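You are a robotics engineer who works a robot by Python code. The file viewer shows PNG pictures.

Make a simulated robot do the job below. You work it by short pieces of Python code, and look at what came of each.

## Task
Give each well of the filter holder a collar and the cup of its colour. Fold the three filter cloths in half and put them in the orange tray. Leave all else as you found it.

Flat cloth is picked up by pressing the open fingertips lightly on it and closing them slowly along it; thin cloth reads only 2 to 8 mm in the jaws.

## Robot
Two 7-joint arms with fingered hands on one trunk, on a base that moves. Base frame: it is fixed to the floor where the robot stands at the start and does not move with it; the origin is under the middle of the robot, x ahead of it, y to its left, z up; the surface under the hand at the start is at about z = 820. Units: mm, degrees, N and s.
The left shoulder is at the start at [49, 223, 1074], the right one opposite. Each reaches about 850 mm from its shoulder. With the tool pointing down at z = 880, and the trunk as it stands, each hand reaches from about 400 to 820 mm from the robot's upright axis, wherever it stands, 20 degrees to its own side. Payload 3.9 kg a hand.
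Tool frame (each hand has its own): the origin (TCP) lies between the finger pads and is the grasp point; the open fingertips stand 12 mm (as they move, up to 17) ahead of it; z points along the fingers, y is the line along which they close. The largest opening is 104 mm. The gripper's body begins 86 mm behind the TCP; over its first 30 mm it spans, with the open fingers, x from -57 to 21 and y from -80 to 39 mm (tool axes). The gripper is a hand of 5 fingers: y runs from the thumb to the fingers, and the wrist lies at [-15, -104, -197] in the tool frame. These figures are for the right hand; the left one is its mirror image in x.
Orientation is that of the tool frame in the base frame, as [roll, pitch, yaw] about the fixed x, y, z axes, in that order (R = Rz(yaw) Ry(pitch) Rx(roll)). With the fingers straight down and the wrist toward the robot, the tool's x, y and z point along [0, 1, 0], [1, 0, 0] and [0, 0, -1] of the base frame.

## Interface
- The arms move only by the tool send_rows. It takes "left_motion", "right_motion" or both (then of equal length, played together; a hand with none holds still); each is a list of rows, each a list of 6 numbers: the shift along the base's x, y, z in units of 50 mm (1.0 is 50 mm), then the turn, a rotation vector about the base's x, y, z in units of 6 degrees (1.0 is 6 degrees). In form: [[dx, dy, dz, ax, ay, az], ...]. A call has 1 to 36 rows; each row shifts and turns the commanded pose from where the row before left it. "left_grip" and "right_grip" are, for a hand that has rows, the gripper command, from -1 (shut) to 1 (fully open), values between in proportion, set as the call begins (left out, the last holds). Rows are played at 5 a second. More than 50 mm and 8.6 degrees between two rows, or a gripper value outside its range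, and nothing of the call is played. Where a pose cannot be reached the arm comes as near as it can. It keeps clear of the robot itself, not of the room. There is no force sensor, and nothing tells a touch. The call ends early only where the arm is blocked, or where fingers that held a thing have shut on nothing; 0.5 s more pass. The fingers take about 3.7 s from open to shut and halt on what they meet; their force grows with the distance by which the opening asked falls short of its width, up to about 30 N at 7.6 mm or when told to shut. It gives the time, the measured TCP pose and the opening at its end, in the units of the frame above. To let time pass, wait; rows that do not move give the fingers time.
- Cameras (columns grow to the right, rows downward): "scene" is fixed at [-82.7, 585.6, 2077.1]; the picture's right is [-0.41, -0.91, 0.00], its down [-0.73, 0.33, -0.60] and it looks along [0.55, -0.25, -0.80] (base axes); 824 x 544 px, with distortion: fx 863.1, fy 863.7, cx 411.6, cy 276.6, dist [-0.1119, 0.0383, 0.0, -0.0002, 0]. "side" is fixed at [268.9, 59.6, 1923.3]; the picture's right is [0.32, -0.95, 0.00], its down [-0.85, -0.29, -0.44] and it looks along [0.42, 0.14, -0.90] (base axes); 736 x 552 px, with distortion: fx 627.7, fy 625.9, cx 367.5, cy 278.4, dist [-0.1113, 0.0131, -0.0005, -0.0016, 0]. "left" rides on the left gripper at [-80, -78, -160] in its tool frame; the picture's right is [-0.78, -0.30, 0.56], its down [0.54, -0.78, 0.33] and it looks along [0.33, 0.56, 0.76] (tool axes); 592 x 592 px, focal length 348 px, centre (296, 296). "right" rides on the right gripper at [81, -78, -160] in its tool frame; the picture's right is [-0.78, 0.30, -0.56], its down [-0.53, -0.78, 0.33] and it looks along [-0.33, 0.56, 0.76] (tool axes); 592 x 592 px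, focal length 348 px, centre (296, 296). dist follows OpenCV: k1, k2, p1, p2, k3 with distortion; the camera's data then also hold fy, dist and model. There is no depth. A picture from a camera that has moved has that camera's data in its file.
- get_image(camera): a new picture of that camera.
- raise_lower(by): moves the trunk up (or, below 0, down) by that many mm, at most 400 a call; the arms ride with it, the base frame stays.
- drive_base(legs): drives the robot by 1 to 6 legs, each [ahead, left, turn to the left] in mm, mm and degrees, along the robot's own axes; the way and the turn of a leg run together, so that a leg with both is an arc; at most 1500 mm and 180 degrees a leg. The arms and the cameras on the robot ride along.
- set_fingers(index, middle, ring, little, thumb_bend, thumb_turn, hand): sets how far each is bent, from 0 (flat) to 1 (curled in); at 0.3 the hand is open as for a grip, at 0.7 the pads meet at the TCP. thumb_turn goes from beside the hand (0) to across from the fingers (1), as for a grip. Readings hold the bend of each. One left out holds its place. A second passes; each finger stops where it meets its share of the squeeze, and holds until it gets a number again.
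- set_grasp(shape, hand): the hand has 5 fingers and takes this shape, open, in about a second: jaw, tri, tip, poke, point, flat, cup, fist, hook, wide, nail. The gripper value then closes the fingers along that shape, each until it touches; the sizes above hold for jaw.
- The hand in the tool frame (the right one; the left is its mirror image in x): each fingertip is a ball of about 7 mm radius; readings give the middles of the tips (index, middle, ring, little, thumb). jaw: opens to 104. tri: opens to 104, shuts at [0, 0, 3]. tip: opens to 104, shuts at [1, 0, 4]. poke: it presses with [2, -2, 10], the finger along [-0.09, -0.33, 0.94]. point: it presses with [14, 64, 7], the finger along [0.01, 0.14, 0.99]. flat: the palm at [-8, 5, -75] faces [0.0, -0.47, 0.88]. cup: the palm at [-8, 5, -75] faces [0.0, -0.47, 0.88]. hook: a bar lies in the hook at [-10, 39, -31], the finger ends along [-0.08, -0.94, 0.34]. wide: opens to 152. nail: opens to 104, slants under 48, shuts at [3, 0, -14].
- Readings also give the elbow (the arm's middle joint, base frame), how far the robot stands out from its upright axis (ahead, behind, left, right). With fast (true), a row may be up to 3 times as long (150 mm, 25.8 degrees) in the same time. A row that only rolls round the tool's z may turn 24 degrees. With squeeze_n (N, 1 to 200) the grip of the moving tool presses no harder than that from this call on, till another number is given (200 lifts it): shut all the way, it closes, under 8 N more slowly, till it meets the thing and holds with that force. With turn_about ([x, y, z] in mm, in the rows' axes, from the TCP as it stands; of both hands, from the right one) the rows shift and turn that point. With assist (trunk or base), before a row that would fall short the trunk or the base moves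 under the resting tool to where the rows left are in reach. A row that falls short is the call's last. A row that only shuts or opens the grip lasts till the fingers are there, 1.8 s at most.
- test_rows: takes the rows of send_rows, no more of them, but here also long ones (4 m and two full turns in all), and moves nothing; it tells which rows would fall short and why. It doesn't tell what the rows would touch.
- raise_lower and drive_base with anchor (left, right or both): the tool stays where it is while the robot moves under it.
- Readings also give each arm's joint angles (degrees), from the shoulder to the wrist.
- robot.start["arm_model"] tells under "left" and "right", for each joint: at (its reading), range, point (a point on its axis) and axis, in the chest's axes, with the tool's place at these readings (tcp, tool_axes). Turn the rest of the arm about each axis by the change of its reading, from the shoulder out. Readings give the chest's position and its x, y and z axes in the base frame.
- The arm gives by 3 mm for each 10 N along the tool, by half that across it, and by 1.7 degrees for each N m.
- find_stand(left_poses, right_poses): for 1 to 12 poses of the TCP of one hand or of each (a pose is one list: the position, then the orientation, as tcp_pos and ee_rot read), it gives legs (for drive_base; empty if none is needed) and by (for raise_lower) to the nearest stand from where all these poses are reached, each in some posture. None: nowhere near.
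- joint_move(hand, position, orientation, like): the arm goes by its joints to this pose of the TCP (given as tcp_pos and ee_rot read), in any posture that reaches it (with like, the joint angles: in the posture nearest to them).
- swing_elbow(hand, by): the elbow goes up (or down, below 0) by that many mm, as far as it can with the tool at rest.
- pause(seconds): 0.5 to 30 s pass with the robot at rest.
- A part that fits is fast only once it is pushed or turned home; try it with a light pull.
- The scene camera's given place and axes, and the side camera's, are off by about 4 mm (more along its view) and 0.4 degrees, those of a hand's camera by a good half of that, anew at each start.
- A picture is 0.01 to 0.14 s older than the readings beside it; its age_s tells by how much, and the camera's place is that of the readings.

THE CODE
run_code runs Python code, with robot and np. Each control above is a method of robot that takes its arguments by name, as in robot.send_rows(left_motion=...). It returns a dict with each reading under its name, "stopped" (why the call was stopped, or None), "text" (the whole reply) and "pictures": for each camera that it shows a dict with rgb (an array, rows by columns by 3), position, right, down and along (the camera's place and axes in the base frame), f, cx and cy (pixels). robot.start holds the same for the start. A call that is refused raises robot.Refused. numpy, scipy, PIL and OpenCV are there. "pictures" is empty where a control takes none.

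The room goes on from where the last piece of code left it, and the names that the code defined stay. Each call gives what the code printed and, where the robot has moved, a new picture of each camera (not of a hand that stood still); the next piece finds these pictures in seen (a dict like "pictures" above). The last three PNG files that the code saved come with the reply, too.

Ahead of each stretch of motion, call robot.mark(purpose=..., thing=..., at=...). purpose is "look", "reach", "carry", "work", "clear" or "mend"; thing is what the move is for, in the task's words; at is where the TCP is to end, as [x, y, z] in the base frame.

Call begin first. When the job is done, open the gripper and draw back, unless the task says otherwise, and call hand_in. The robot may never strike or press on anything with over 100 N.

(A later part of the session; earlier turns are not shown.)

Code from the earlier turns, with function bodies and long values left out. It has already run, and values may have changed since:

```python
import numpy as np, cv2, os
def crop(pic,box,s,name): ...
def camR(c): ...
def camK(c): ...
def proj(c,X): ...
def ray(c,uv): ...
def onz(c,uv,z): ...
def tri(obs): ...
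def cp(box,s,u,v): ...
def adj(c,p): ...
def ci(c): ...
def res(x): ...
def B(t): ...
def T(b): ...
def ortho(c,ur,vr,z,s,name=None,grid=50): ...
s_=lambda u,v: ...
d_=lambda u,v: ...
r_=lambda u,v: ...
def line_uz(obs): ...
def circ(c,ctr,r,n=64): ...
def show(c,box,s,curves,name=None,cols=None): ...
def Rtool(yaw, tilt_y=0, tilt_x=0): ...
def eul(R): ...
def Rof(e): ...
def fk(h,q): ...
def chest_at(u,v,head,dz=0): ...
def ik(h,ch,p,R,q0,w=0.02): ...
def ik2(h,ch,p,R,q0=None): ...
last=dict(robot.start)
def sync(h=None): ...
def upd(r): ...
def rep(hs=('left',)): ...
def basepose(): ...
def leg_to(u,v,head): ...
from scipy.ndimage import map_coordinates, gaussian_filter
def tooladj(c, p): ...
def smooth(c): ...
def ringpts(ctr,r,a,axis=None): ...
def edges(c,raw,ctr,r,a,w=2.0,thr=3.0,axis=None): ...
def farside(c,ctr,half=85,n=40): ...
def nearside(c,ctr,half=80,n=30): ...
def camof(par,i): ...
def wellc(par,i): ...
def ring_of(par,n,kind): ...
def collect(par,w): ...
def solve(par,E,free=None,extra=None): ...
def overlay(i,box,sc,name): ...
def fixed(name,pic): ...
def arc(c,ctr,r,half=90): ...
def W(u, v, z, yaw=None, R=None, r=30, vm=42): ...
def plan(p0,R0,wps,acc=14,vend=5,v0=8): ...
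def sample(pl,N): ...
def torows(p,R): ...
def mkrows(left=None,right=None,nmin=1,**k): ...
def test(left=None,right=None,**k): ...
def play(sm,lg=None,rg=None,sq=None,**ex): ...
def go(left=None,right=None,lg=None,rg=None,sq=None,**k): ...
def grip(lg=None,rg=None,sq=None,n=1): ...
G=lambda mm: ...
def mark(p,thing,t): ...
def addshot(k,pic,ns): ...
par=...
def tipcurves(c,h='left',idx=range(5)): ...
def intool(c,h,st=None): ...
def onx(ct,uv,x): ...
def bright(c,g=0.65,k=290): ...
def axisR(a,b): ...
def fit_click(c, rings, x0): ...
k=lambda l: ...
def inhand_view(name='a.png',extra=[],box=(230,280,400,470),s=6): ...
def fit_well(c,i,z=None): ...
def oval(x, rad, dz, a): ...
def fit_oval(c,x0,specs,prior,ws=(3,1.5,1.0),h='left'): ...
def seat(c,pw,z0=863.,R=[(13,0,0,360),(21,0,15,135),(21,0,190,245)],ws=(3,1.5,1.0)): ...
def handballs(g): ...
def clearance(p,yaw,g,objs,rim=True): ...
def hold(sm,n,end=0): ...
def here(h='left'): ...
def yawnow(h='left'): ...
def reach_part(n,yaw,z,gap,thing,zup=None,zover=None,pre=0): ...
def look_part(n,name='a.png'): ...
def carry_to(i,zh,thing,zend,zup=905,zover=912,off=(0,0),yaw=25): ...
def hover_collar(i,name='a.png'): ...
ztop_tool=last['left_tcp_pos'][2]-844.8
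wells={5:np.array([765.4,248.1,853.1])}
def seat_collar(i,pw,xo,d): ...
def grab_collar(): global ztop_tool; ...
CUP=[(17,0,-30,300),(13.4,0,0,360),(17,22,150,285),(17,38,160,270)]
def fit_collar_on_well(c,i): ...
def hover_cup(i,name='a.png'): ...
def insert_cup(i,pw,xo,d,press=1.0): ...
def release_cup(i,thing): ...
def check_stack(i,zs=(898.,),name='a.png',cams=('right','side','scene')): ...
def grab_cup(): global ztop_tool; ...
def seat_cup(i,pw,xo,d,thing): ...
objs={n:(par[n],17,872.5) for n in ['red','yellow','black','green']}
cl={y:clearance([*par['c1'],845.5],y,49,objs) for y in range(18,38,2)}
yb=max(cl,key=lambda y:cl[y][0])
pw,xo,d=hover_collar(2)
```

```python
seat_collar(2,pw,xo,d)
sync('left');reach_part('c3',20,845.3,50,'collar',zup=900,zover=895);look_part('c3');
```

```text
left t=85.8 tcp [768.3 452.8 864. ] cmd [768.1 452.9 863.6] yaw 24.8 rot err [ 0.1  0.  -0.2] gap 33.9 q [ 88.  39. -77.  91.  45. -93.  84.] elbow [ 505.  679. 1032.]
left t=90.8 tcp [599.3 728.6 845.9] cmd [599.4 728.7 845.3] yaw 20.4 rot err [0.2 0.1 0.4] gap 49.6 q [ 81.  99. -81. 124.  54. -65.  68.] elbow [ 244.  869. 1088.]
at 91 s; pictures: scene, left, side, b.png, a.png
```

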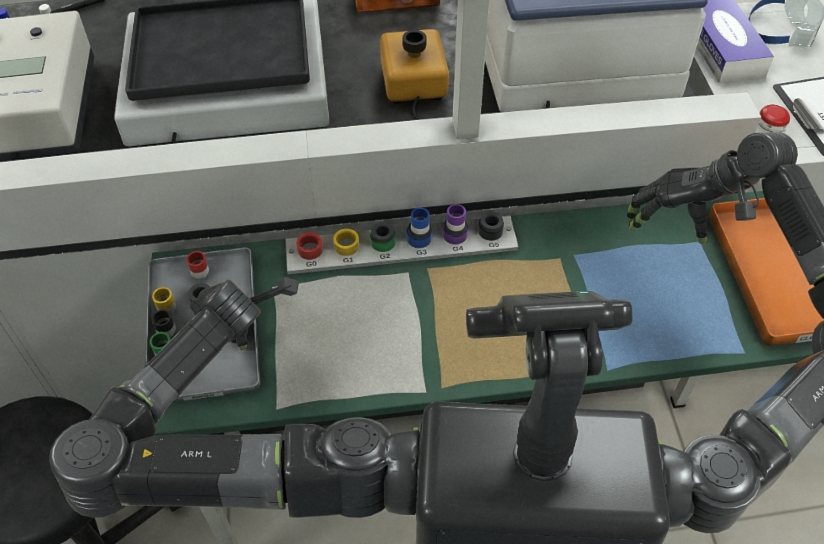

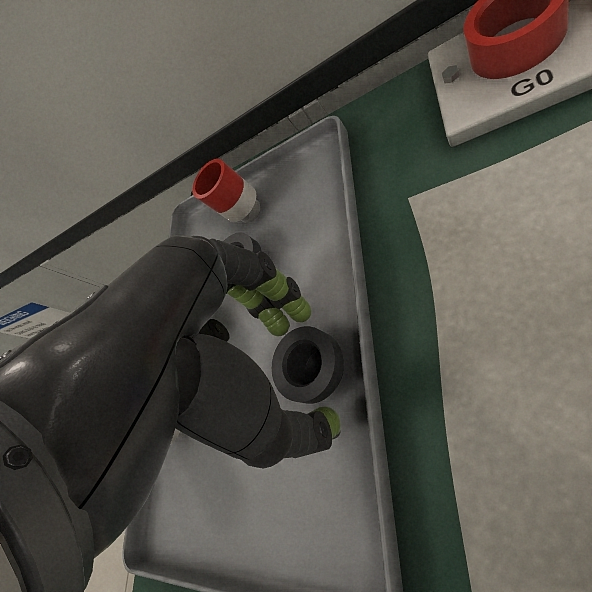

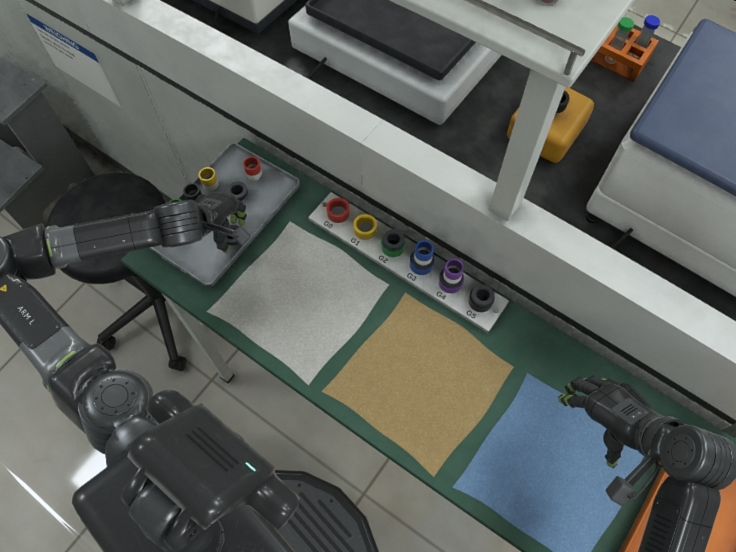

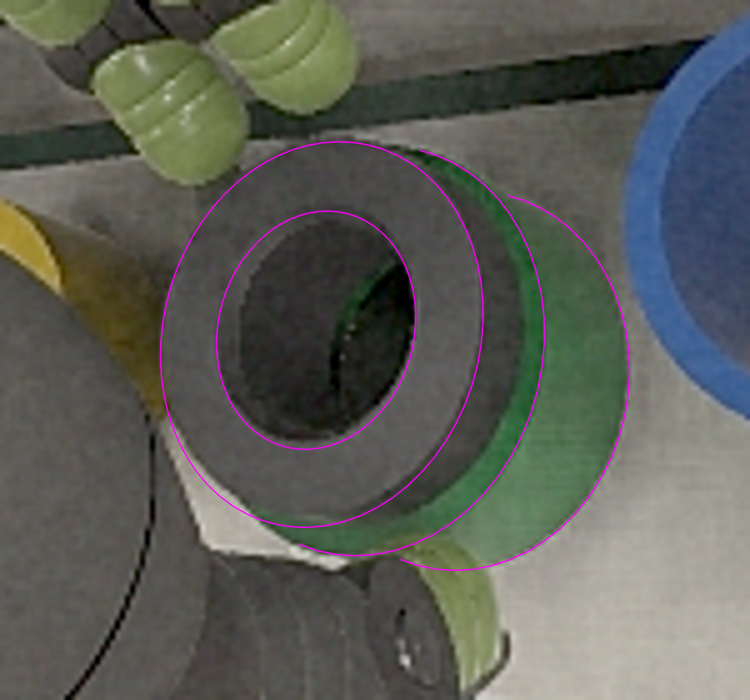

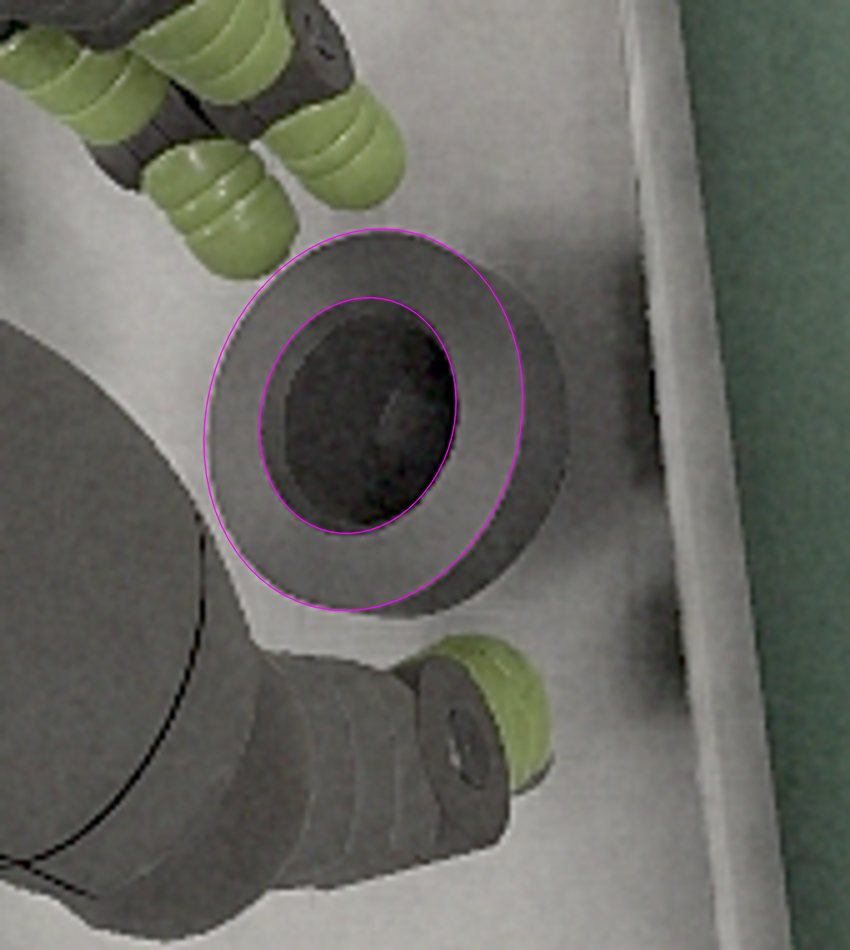

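```python
grab_collar()
carry_to(1,882,'collar',864.5,off=(1.2,0.2),zup=898,zover=903)
pw,xo,d=hover_collar(1)
```

```text
gap 36.6
left t=94.8 tcp [767.7 520.1 883.3] cmd [767.8 520.6 882. ] yaw 25.4 rot err [0.2 0.  0.4] gap 35.3 q [ 88.  48. -74.  95.  47. -92.  78.] elbow [ 481.  725. 1039.]
well [767.  520.1 853.1] (model [766.6 520.4 853.1] ) err 0.20 n=79 | collar [-0.21, -0.45, 1.25, 0.98, 0.99, 2.03, 3.29] err 0.12 | shift [ 0.9 -0.5]
at 95 s; pictures: scene, left, side, a.png
```

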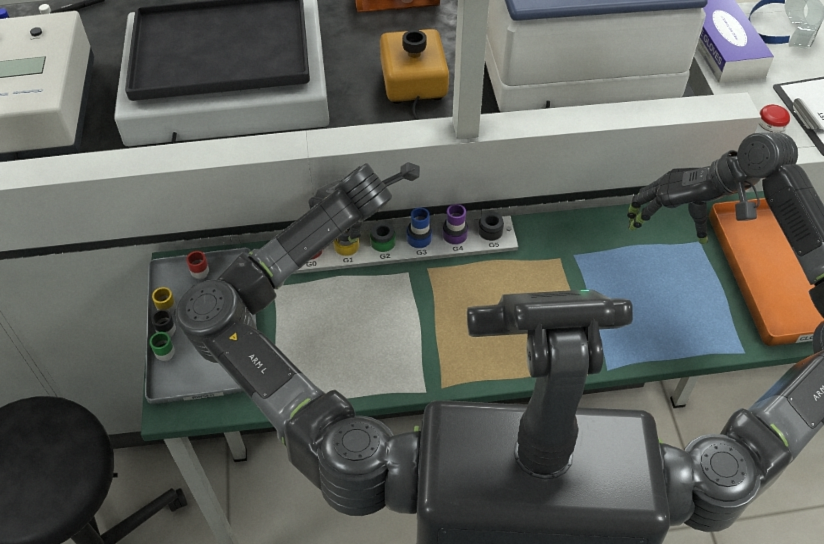

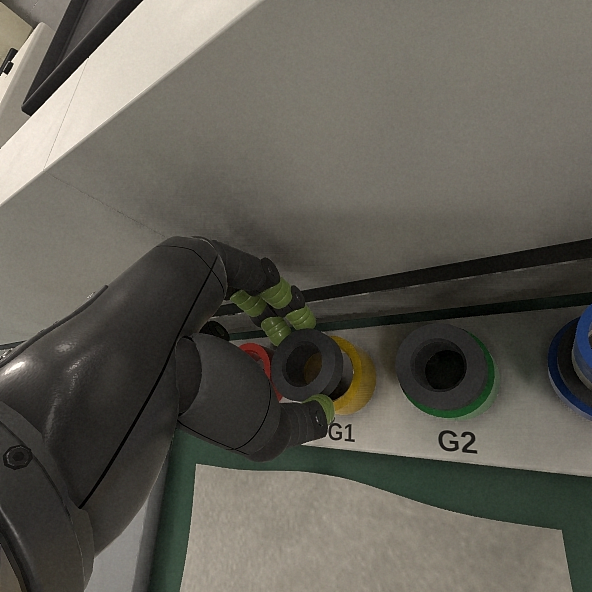

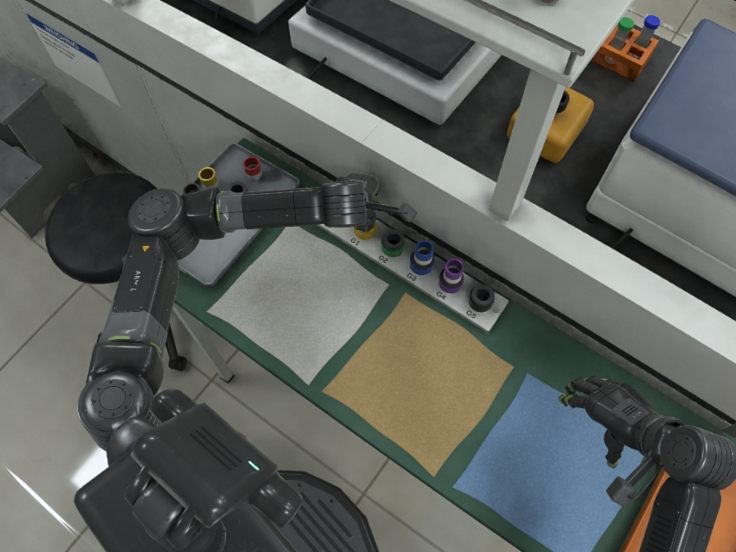

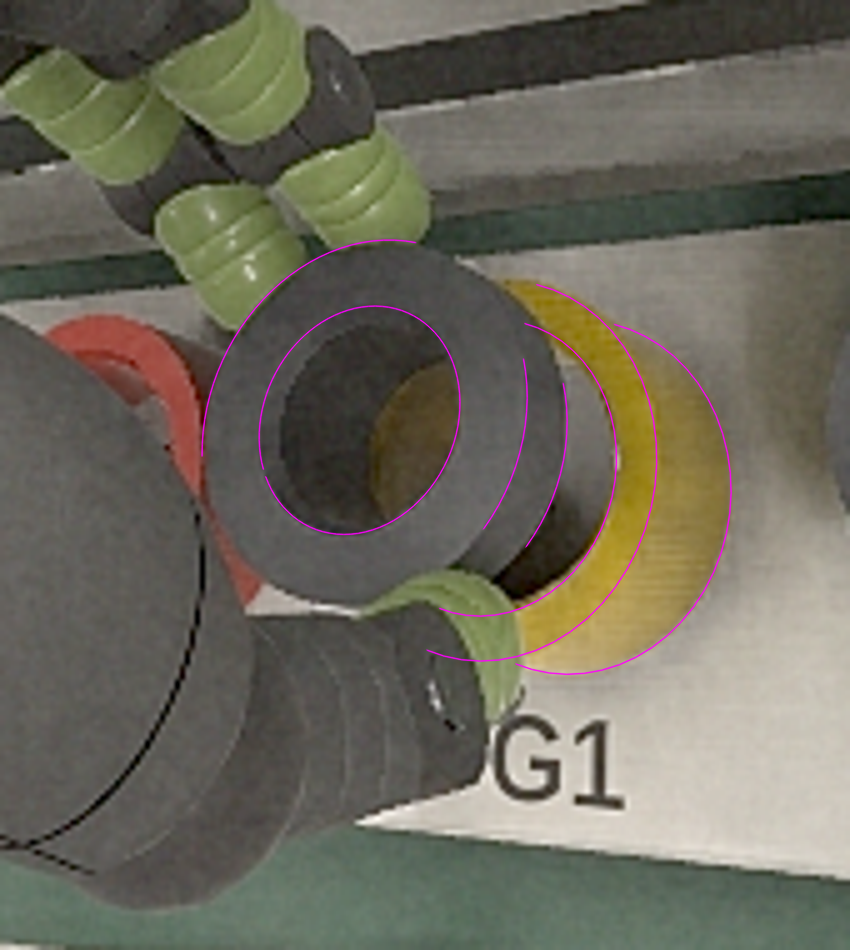

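```python
seat_collar(1,pw,xo,d*0.8)
objs={n:(par[n],17,872.5) for n in ['red','yellow','green']};objs.update({n:(par[n],21,845) for n in ['c0']})
print(clearance([*par['black'],864],62,46,objs))
sync('left');reach_part('black',62,864,46,'black cup',zup=908,zover=915);look_part('black');
```

```text
left t=95.9 tcp [768.3 519.3 864.9] cmd [768.4 519.7 863.9] yaw 24.9 rot err [-0.2  0.2 -0.1] gap 35.1 q [ 87.  49. -76.  94.  47. -89.  79.] elbow [ 479.  728. 1034.]
(np.float64(9.754536825329145), 'yellow')
left t=101.9 tcp [620.5 849.9 863.4] cmd [620.5 849.7 864. ] yaw 61.9 rot err [ 0.2 -0.1 -0.1] gap 46.2 q [ 78.  94. -73. 106.  53. -84.  88.] elbow [ 272.  865. 1081.]
at 102 s; pictures: scene, left, side, b.png, a.png
```

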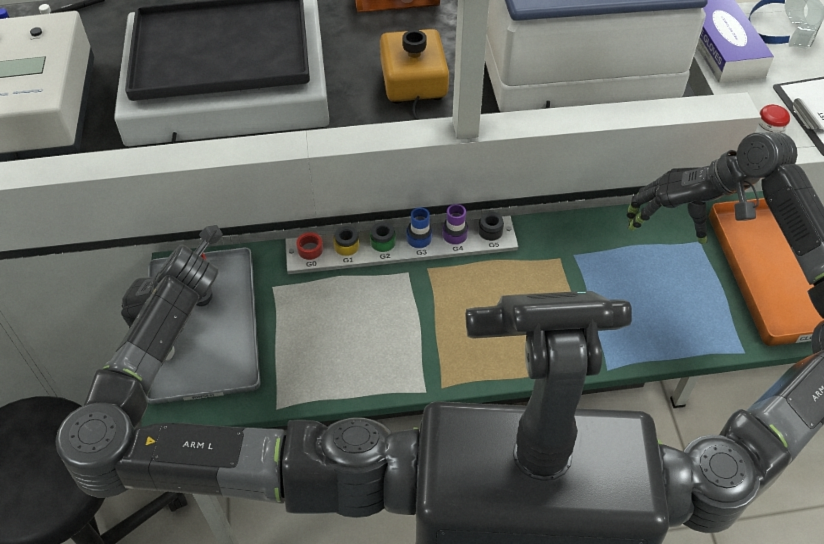

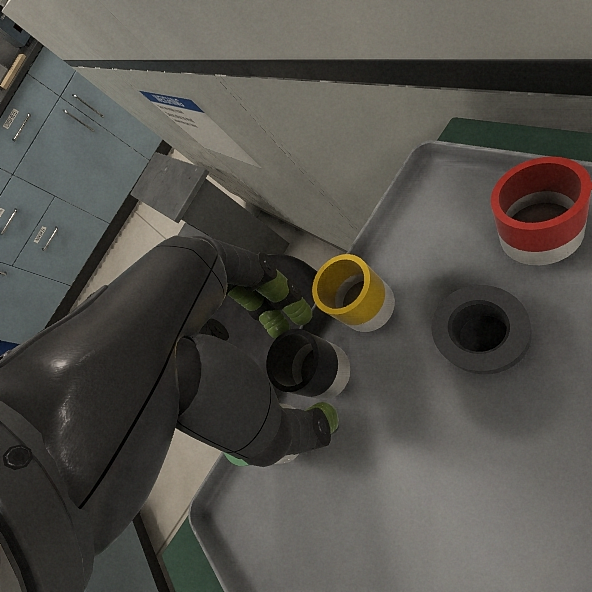

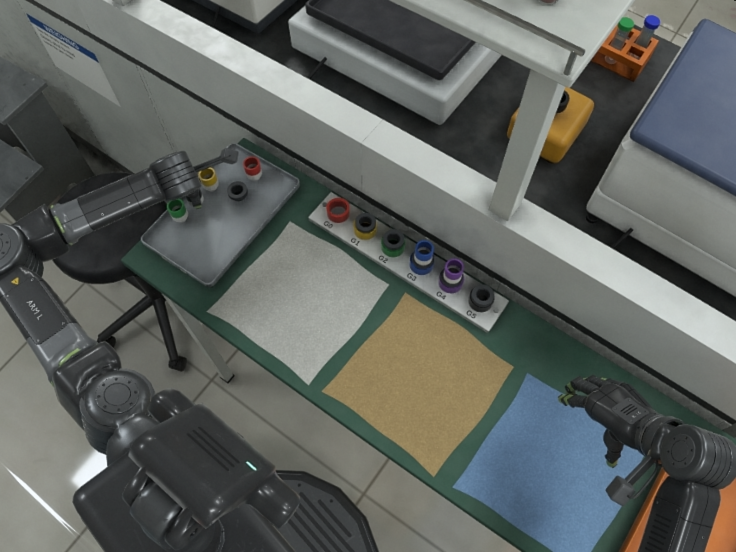

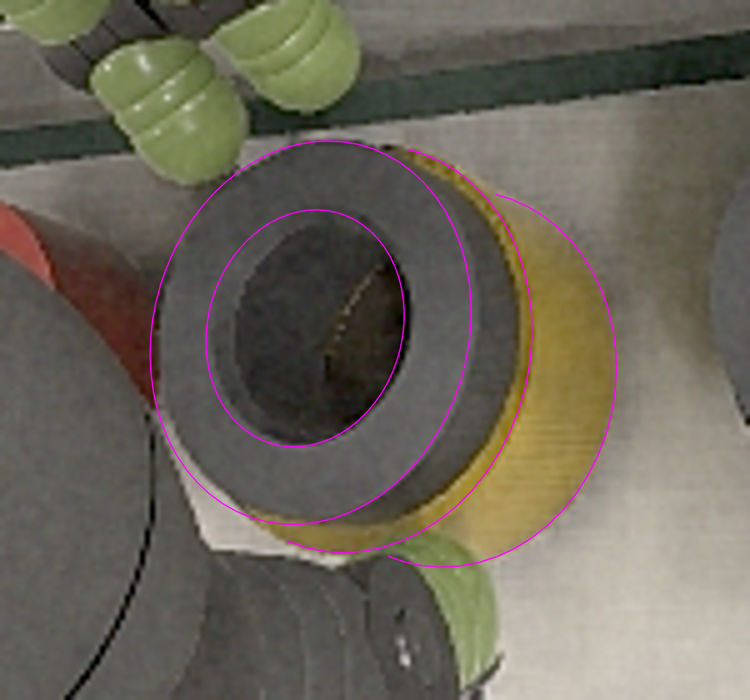

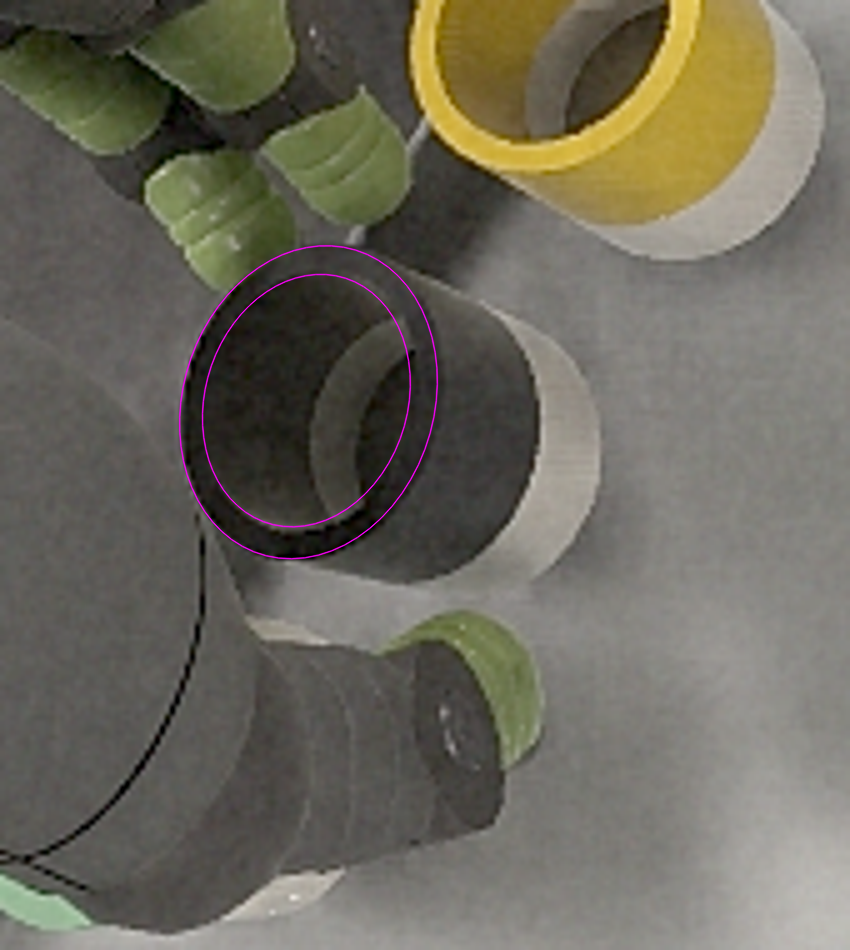

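```python
grab_cup()
carry_to(5,911,'black cup',892,zup=940,zover=962,off=(-0.5,-0.8))
pw,xo,d=hover_cup(5)
```

```text
gap 27.2 [[-7.8, 19.6, 3.3], [9.2, 20.0, 3.8], [25.2, -6.6, -59.6], [36.9, -7.1, -65.4], [0.0, -23.0, 2.2]]
left t=109.1 tcp [766.1 247.4 911.1] cmd [765.2 247.8 911. ] yaw 25.2 rot err [ 0.2 -0.2  0.2] gap 28.2 q [102.   6. -91.  63.  57. -94.  92.] elbow [ 533.  492. 1101.]
collar [764.7 248.1 863.1] (well [765.4 248.1 853.1] ) err 0.12 n=77 | cup [0.27, -0.54, -8.95, 0.99, 1.0, -0.58, 0.99] err 0.29 | bottom [765.7 248.6 870.1] shift [-1.  -0.5]
at 109 s; pictures: scene, left, side, a.png
```

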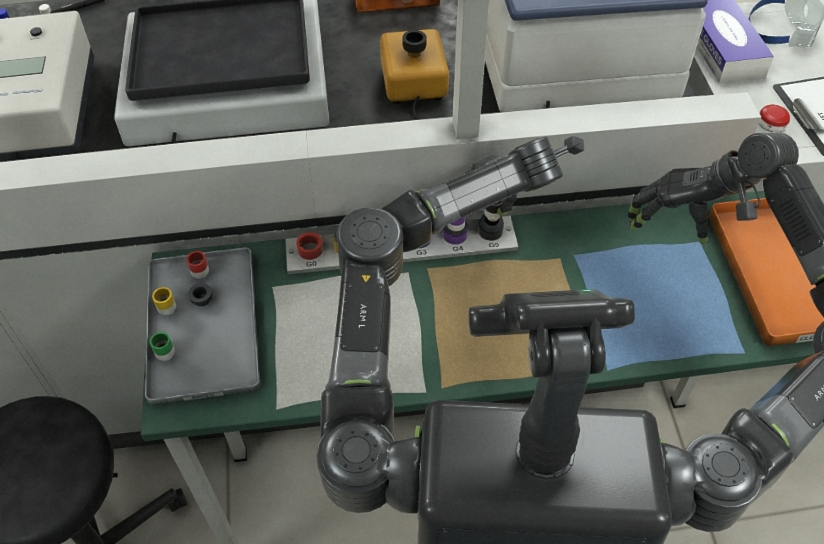

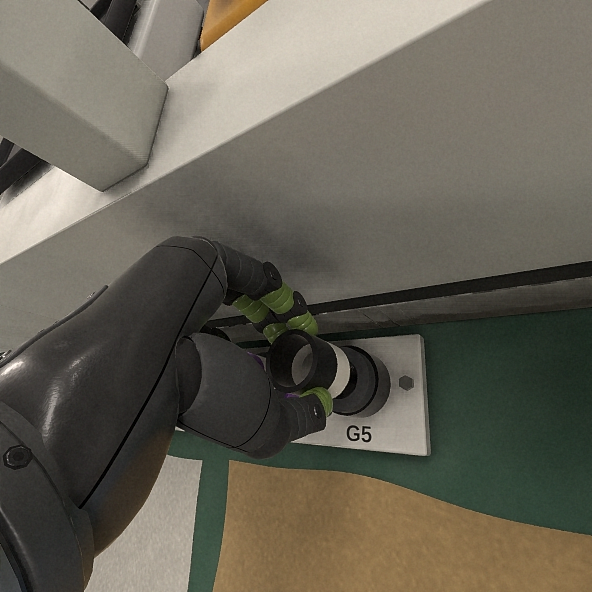

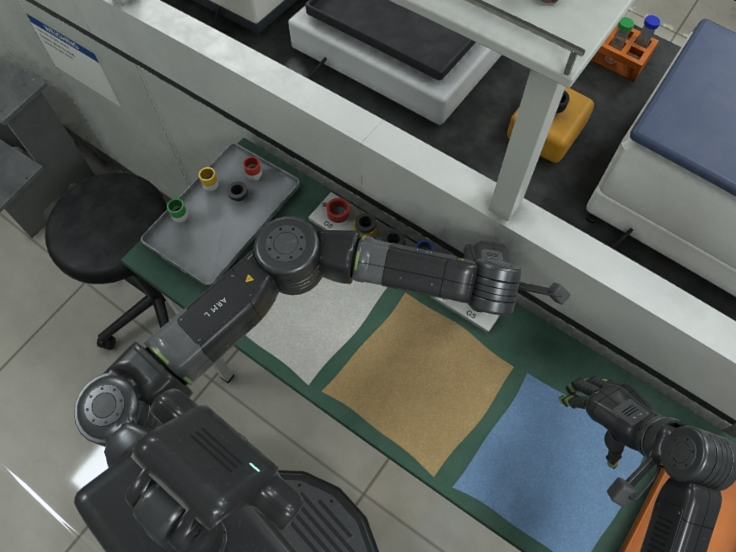

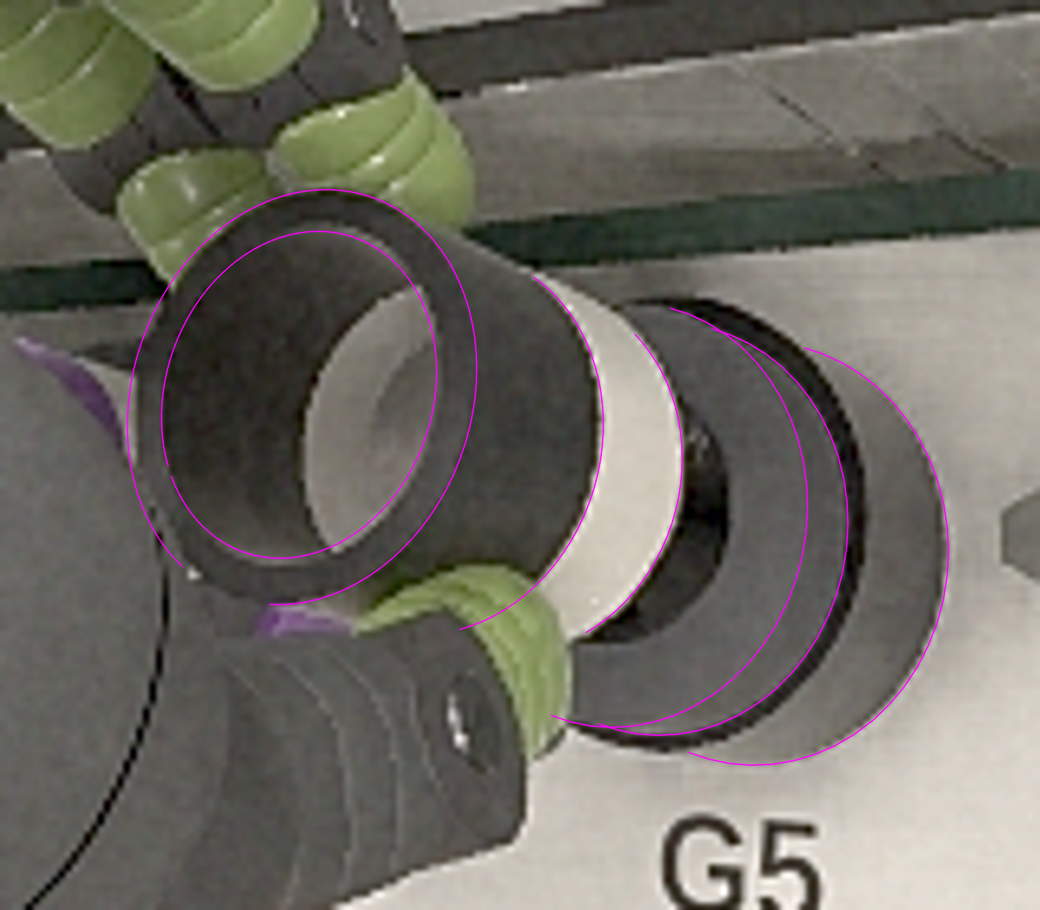

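```python
seat_cup(5,pw,xo,d,'black cup')
sync('left');reach_part('green',22,864,46,'green cup',zup=938,zover=912);look_part('green');
```

```text
left t=110.3 tcp [765.2 247.  890.2] cmd [765.2 246.9 890. ] yaw 24.7 rot err [-0.2 -0.  -0.3] gap 28.3 q [101.   6. -93.  64.  57. -91.  94.] elbow [ 535.  495. 1093.]
cup [0.3, -0.33, -8.25, 1.0, 1.0, -1.2, 2.32] err 0.29 top [764.8 247.2 898.4]
left t=117.3 tcp [573.5 851.7 863.8] cmd [573.7 850.5 864. ] yaw 22.0 rot err [-0.   0.1  0. ] gap 46.0 q [107. 112. -99. 112.  64. -61.  40.] elbow [ 170.  869. 1058.]
at 117 s; pictures: scene, left, side, b.png, a.png
```

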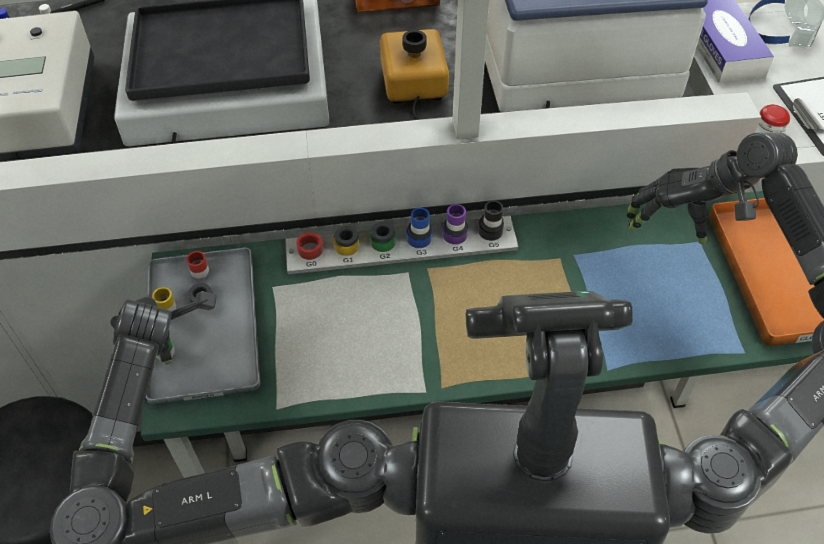

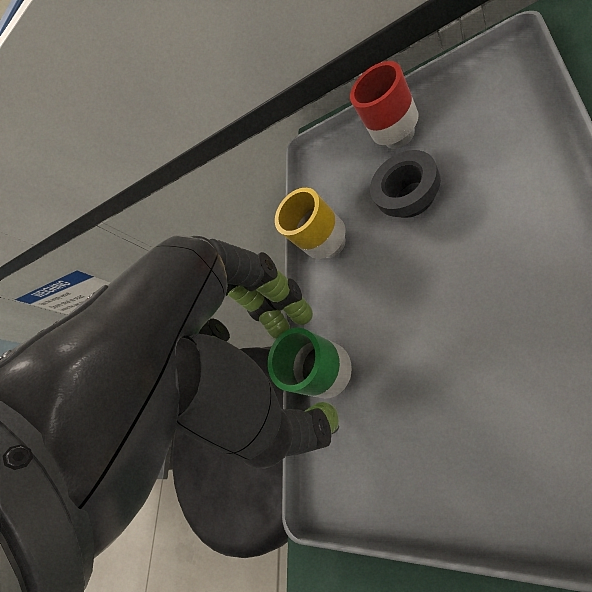

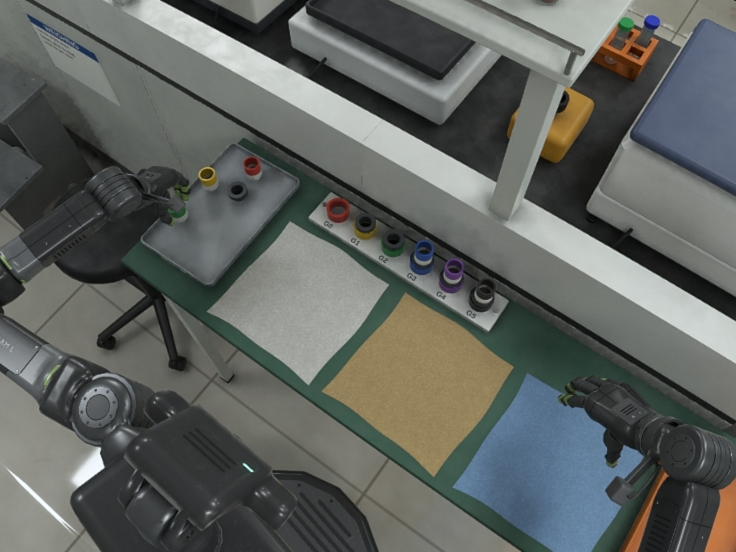

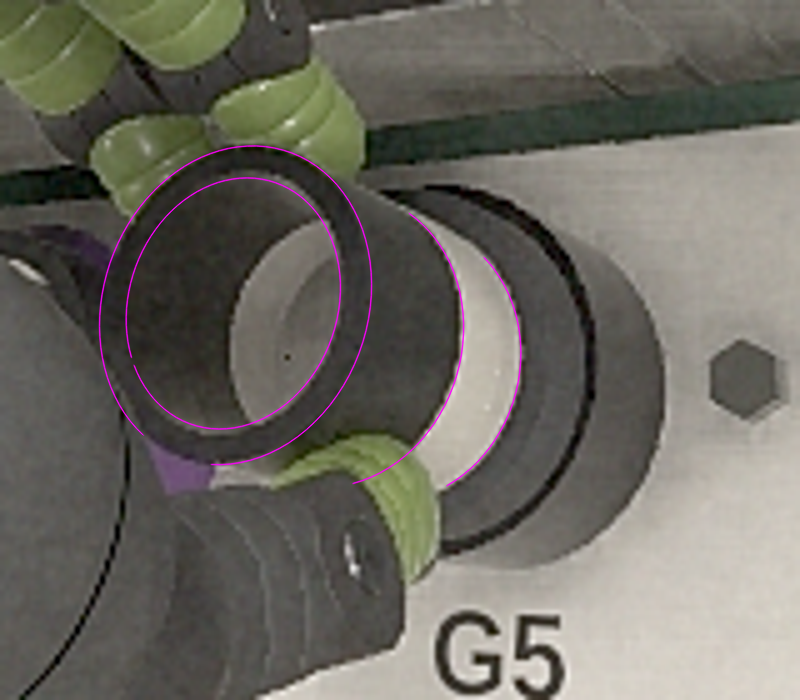

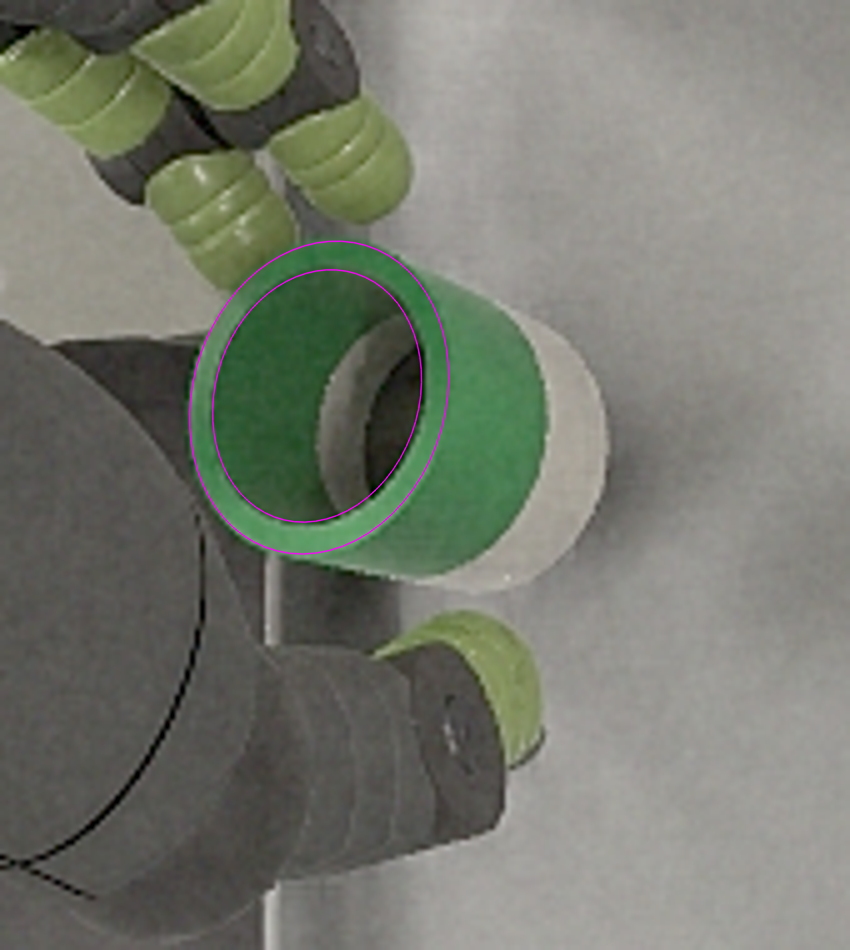

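```python
grab_cup()
carry_to(2,911,'green cup',892,zup=920,zover=928,off=(0.3,-0.5))
pw,xo,d=hover_cup(2)
```

```text
gap 28.8 [[-9.8, 22.4, 4.1], [8.8, 20.4, 3.7], [25.1, -7.9, -60.6], [36.0, -6.8, -67.0], [-0.4, -21.3, 3.9]]
left t=123.2 tcp [766.7 453.2 910.6] cmd [766.7 452.  911. ] yaw 24.6 rot err [ 0.1  0.1 -0.4] gap 27.6 q [104.  40. -92.  91.  58. -90.  87.] elbow [ 506.  683. 1100.]
collar [767.3 452.5 863.1] (well [766.5 452.  853.1] ) err 0.19 n=77 | cup [-0.14, -0.17, -8.47, 1.0, 0.97, -2.67, -6.76] err 0.23 | bottom [771.1 448.6 869.5] shift [-3.7  3.8]
at 123 s; pictures: scene, left, side, a.png
```

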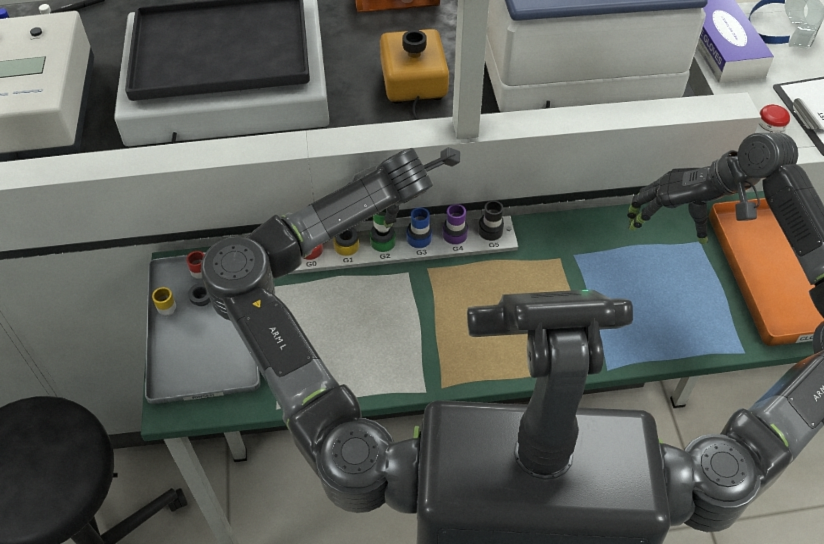

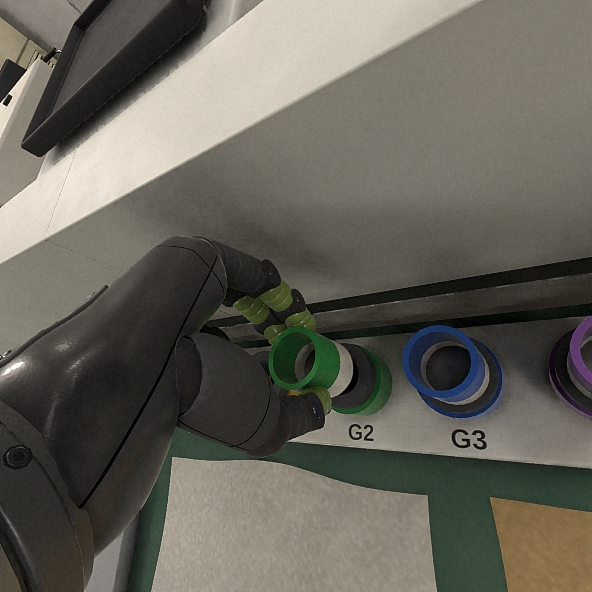

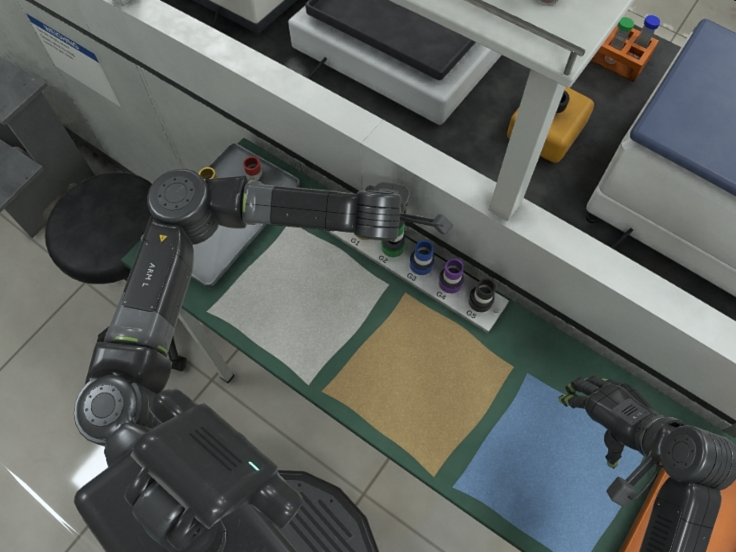

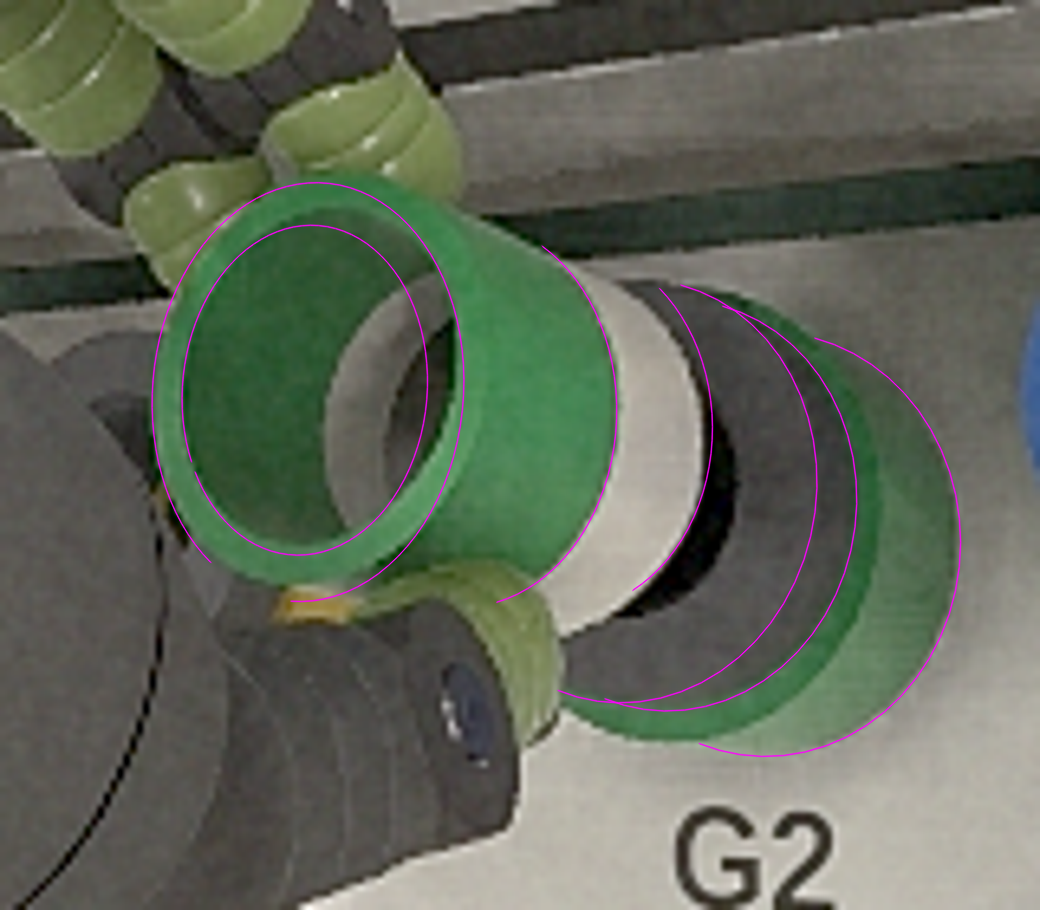

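```python
def edge_score(c,curves):
    im=smooth(c);out=[]
    for p in curves:
        t=np.gradient(p,axis=0);t/=np.linalg.norm(t,axis=1,keepdims=True);n=np.c_[t[:,1],-t[:,0]]
        f=lambda q:np.stack([map_coordinates(im[...,k],[q[:,1],q[:,0]],order=1) for k in range(3)],-1)
        out.append(np.sqrt(np.linalg.norm(f(p+0.6*n)-f(p-0.6*n),axis=1)))
    return np.concatenate(out).mean()
def best_oval(c,z,specs,prior):
    res=[]
    for dx in(-2,0,2):
        for dy in(-2,0,2):
            x,e,cv_=fit_oval(c,np.array([dx,dy,z,1,1,0,0.]),specs,prior,ws=(2,1.5,1.0));res.append((edge_score(c,cv_),x,e,cv_))
    return max(res,key=lambda r:r[0])[1:]
def hover_cup(i,name='a.png'):
    c=fixed('left',robot.get_image(camera='left')['pictures']['left'])
    pw,e,n=fit_collar_on_well(c,i)
    xo,e2,cv_=best_oval(c,ztop_tool,CUP,[5,5,0.3,0.005,0.005,4,4])
    Rt=Rof(last['left_ee_rot']);pt=np.array(last['left_tcp_pos'])
    bot=T(pt+Rt@oval(xo,0,50,np.zeros(1))[0]);d=pw[:2]-bot[:2]
    print('collar',pw,'(well',wells[i],') err %.2f n=%d'%(e,n),'| cup',np.round(xo,2).tolist(),'err %.2f'%e2,'| bottom',bot,'shift',d)
    show(bright(c),(245,300,405,440),6.5,cv_+[arc(c,B(pw),21),arc(c,B(pw)-[0,0,10],21),arc(c,B(wells[i])-[0,0,22.4],23.1)],name)
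    return pw,xo,d
pw,xo,d=hover_cup(2)
```

```text
collar [767.3 452.4 863.1] (well [766.5 452.  853.1] ) err 0.16 n=78 | cup [-1.8, 0.46, -8.42, 1.0, 1.0, -0.16, 0.3] err 0.35 | bottom [767.8 452.1 869. ] shift [-0.5  0.4]
at 123 s; pictures: a.png
```

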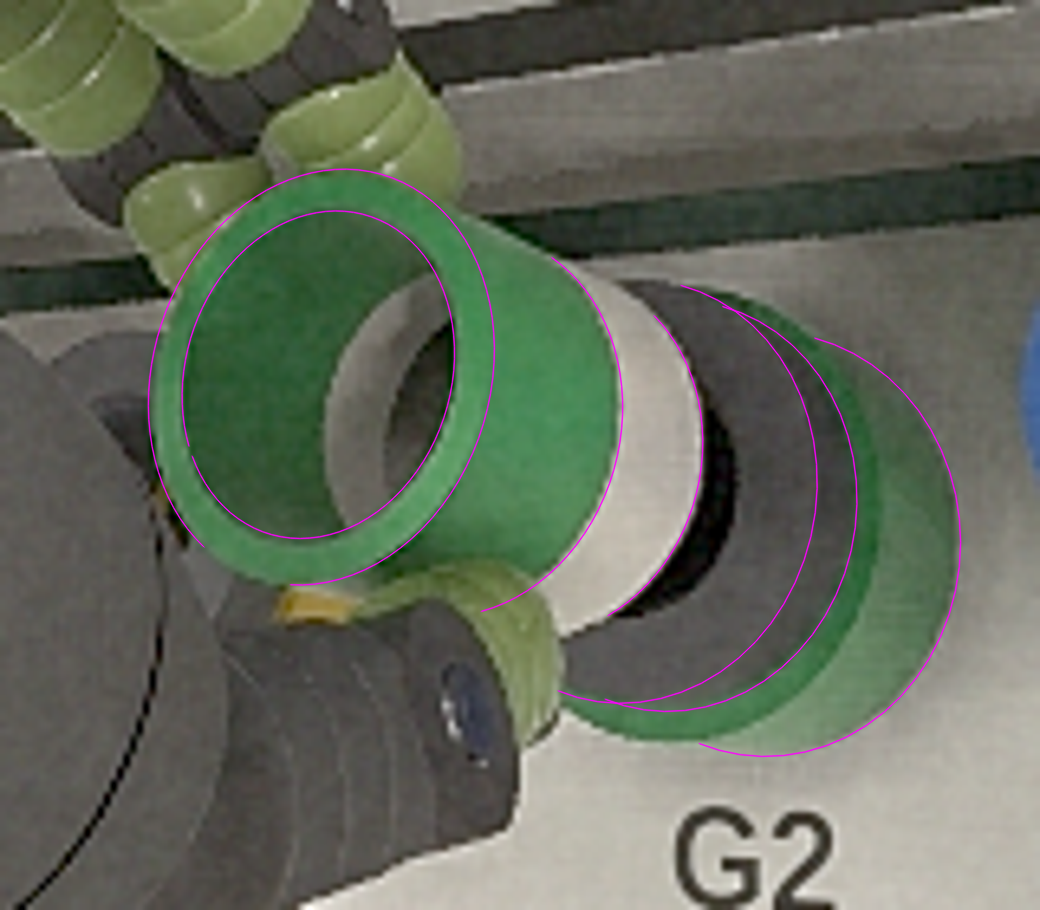

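```python
seat_cup(2,pw,xo,d,'green cup')
sync('left');reach_part('yellow',22,864,46,'yellow cup',zup=930,zover=912);look_part('yellow');
```

```text
left t=124.2 tcp [766.1 453.3 890.3] cmd [766.2 453.5 890.5] yaw 25.2 rot err [0.2 0.1 0.2] gap 27.5 q [102.  40. -92.  92.  56. -89.  88.] elbow [ 507.  683. 1090.]
cup [-1.47, 0.55, -8.03, 1.0, 1.0, -0.58, 0.5] err 0.31 top [767.3 452.2 898.3]
left t=130.3 tcp [668.3 849.6 865.1] cmd [668.  850.3 864. ] yaw 22.3 rot err [-0.2 -0.1  0.3] gap 45.6 q [ 96.  95. -91.  96.  66. -58.  42.] elbow [ 264.  867. 1075.]
at 130 s; pictures: scene, left, side, b.png, a.png
```

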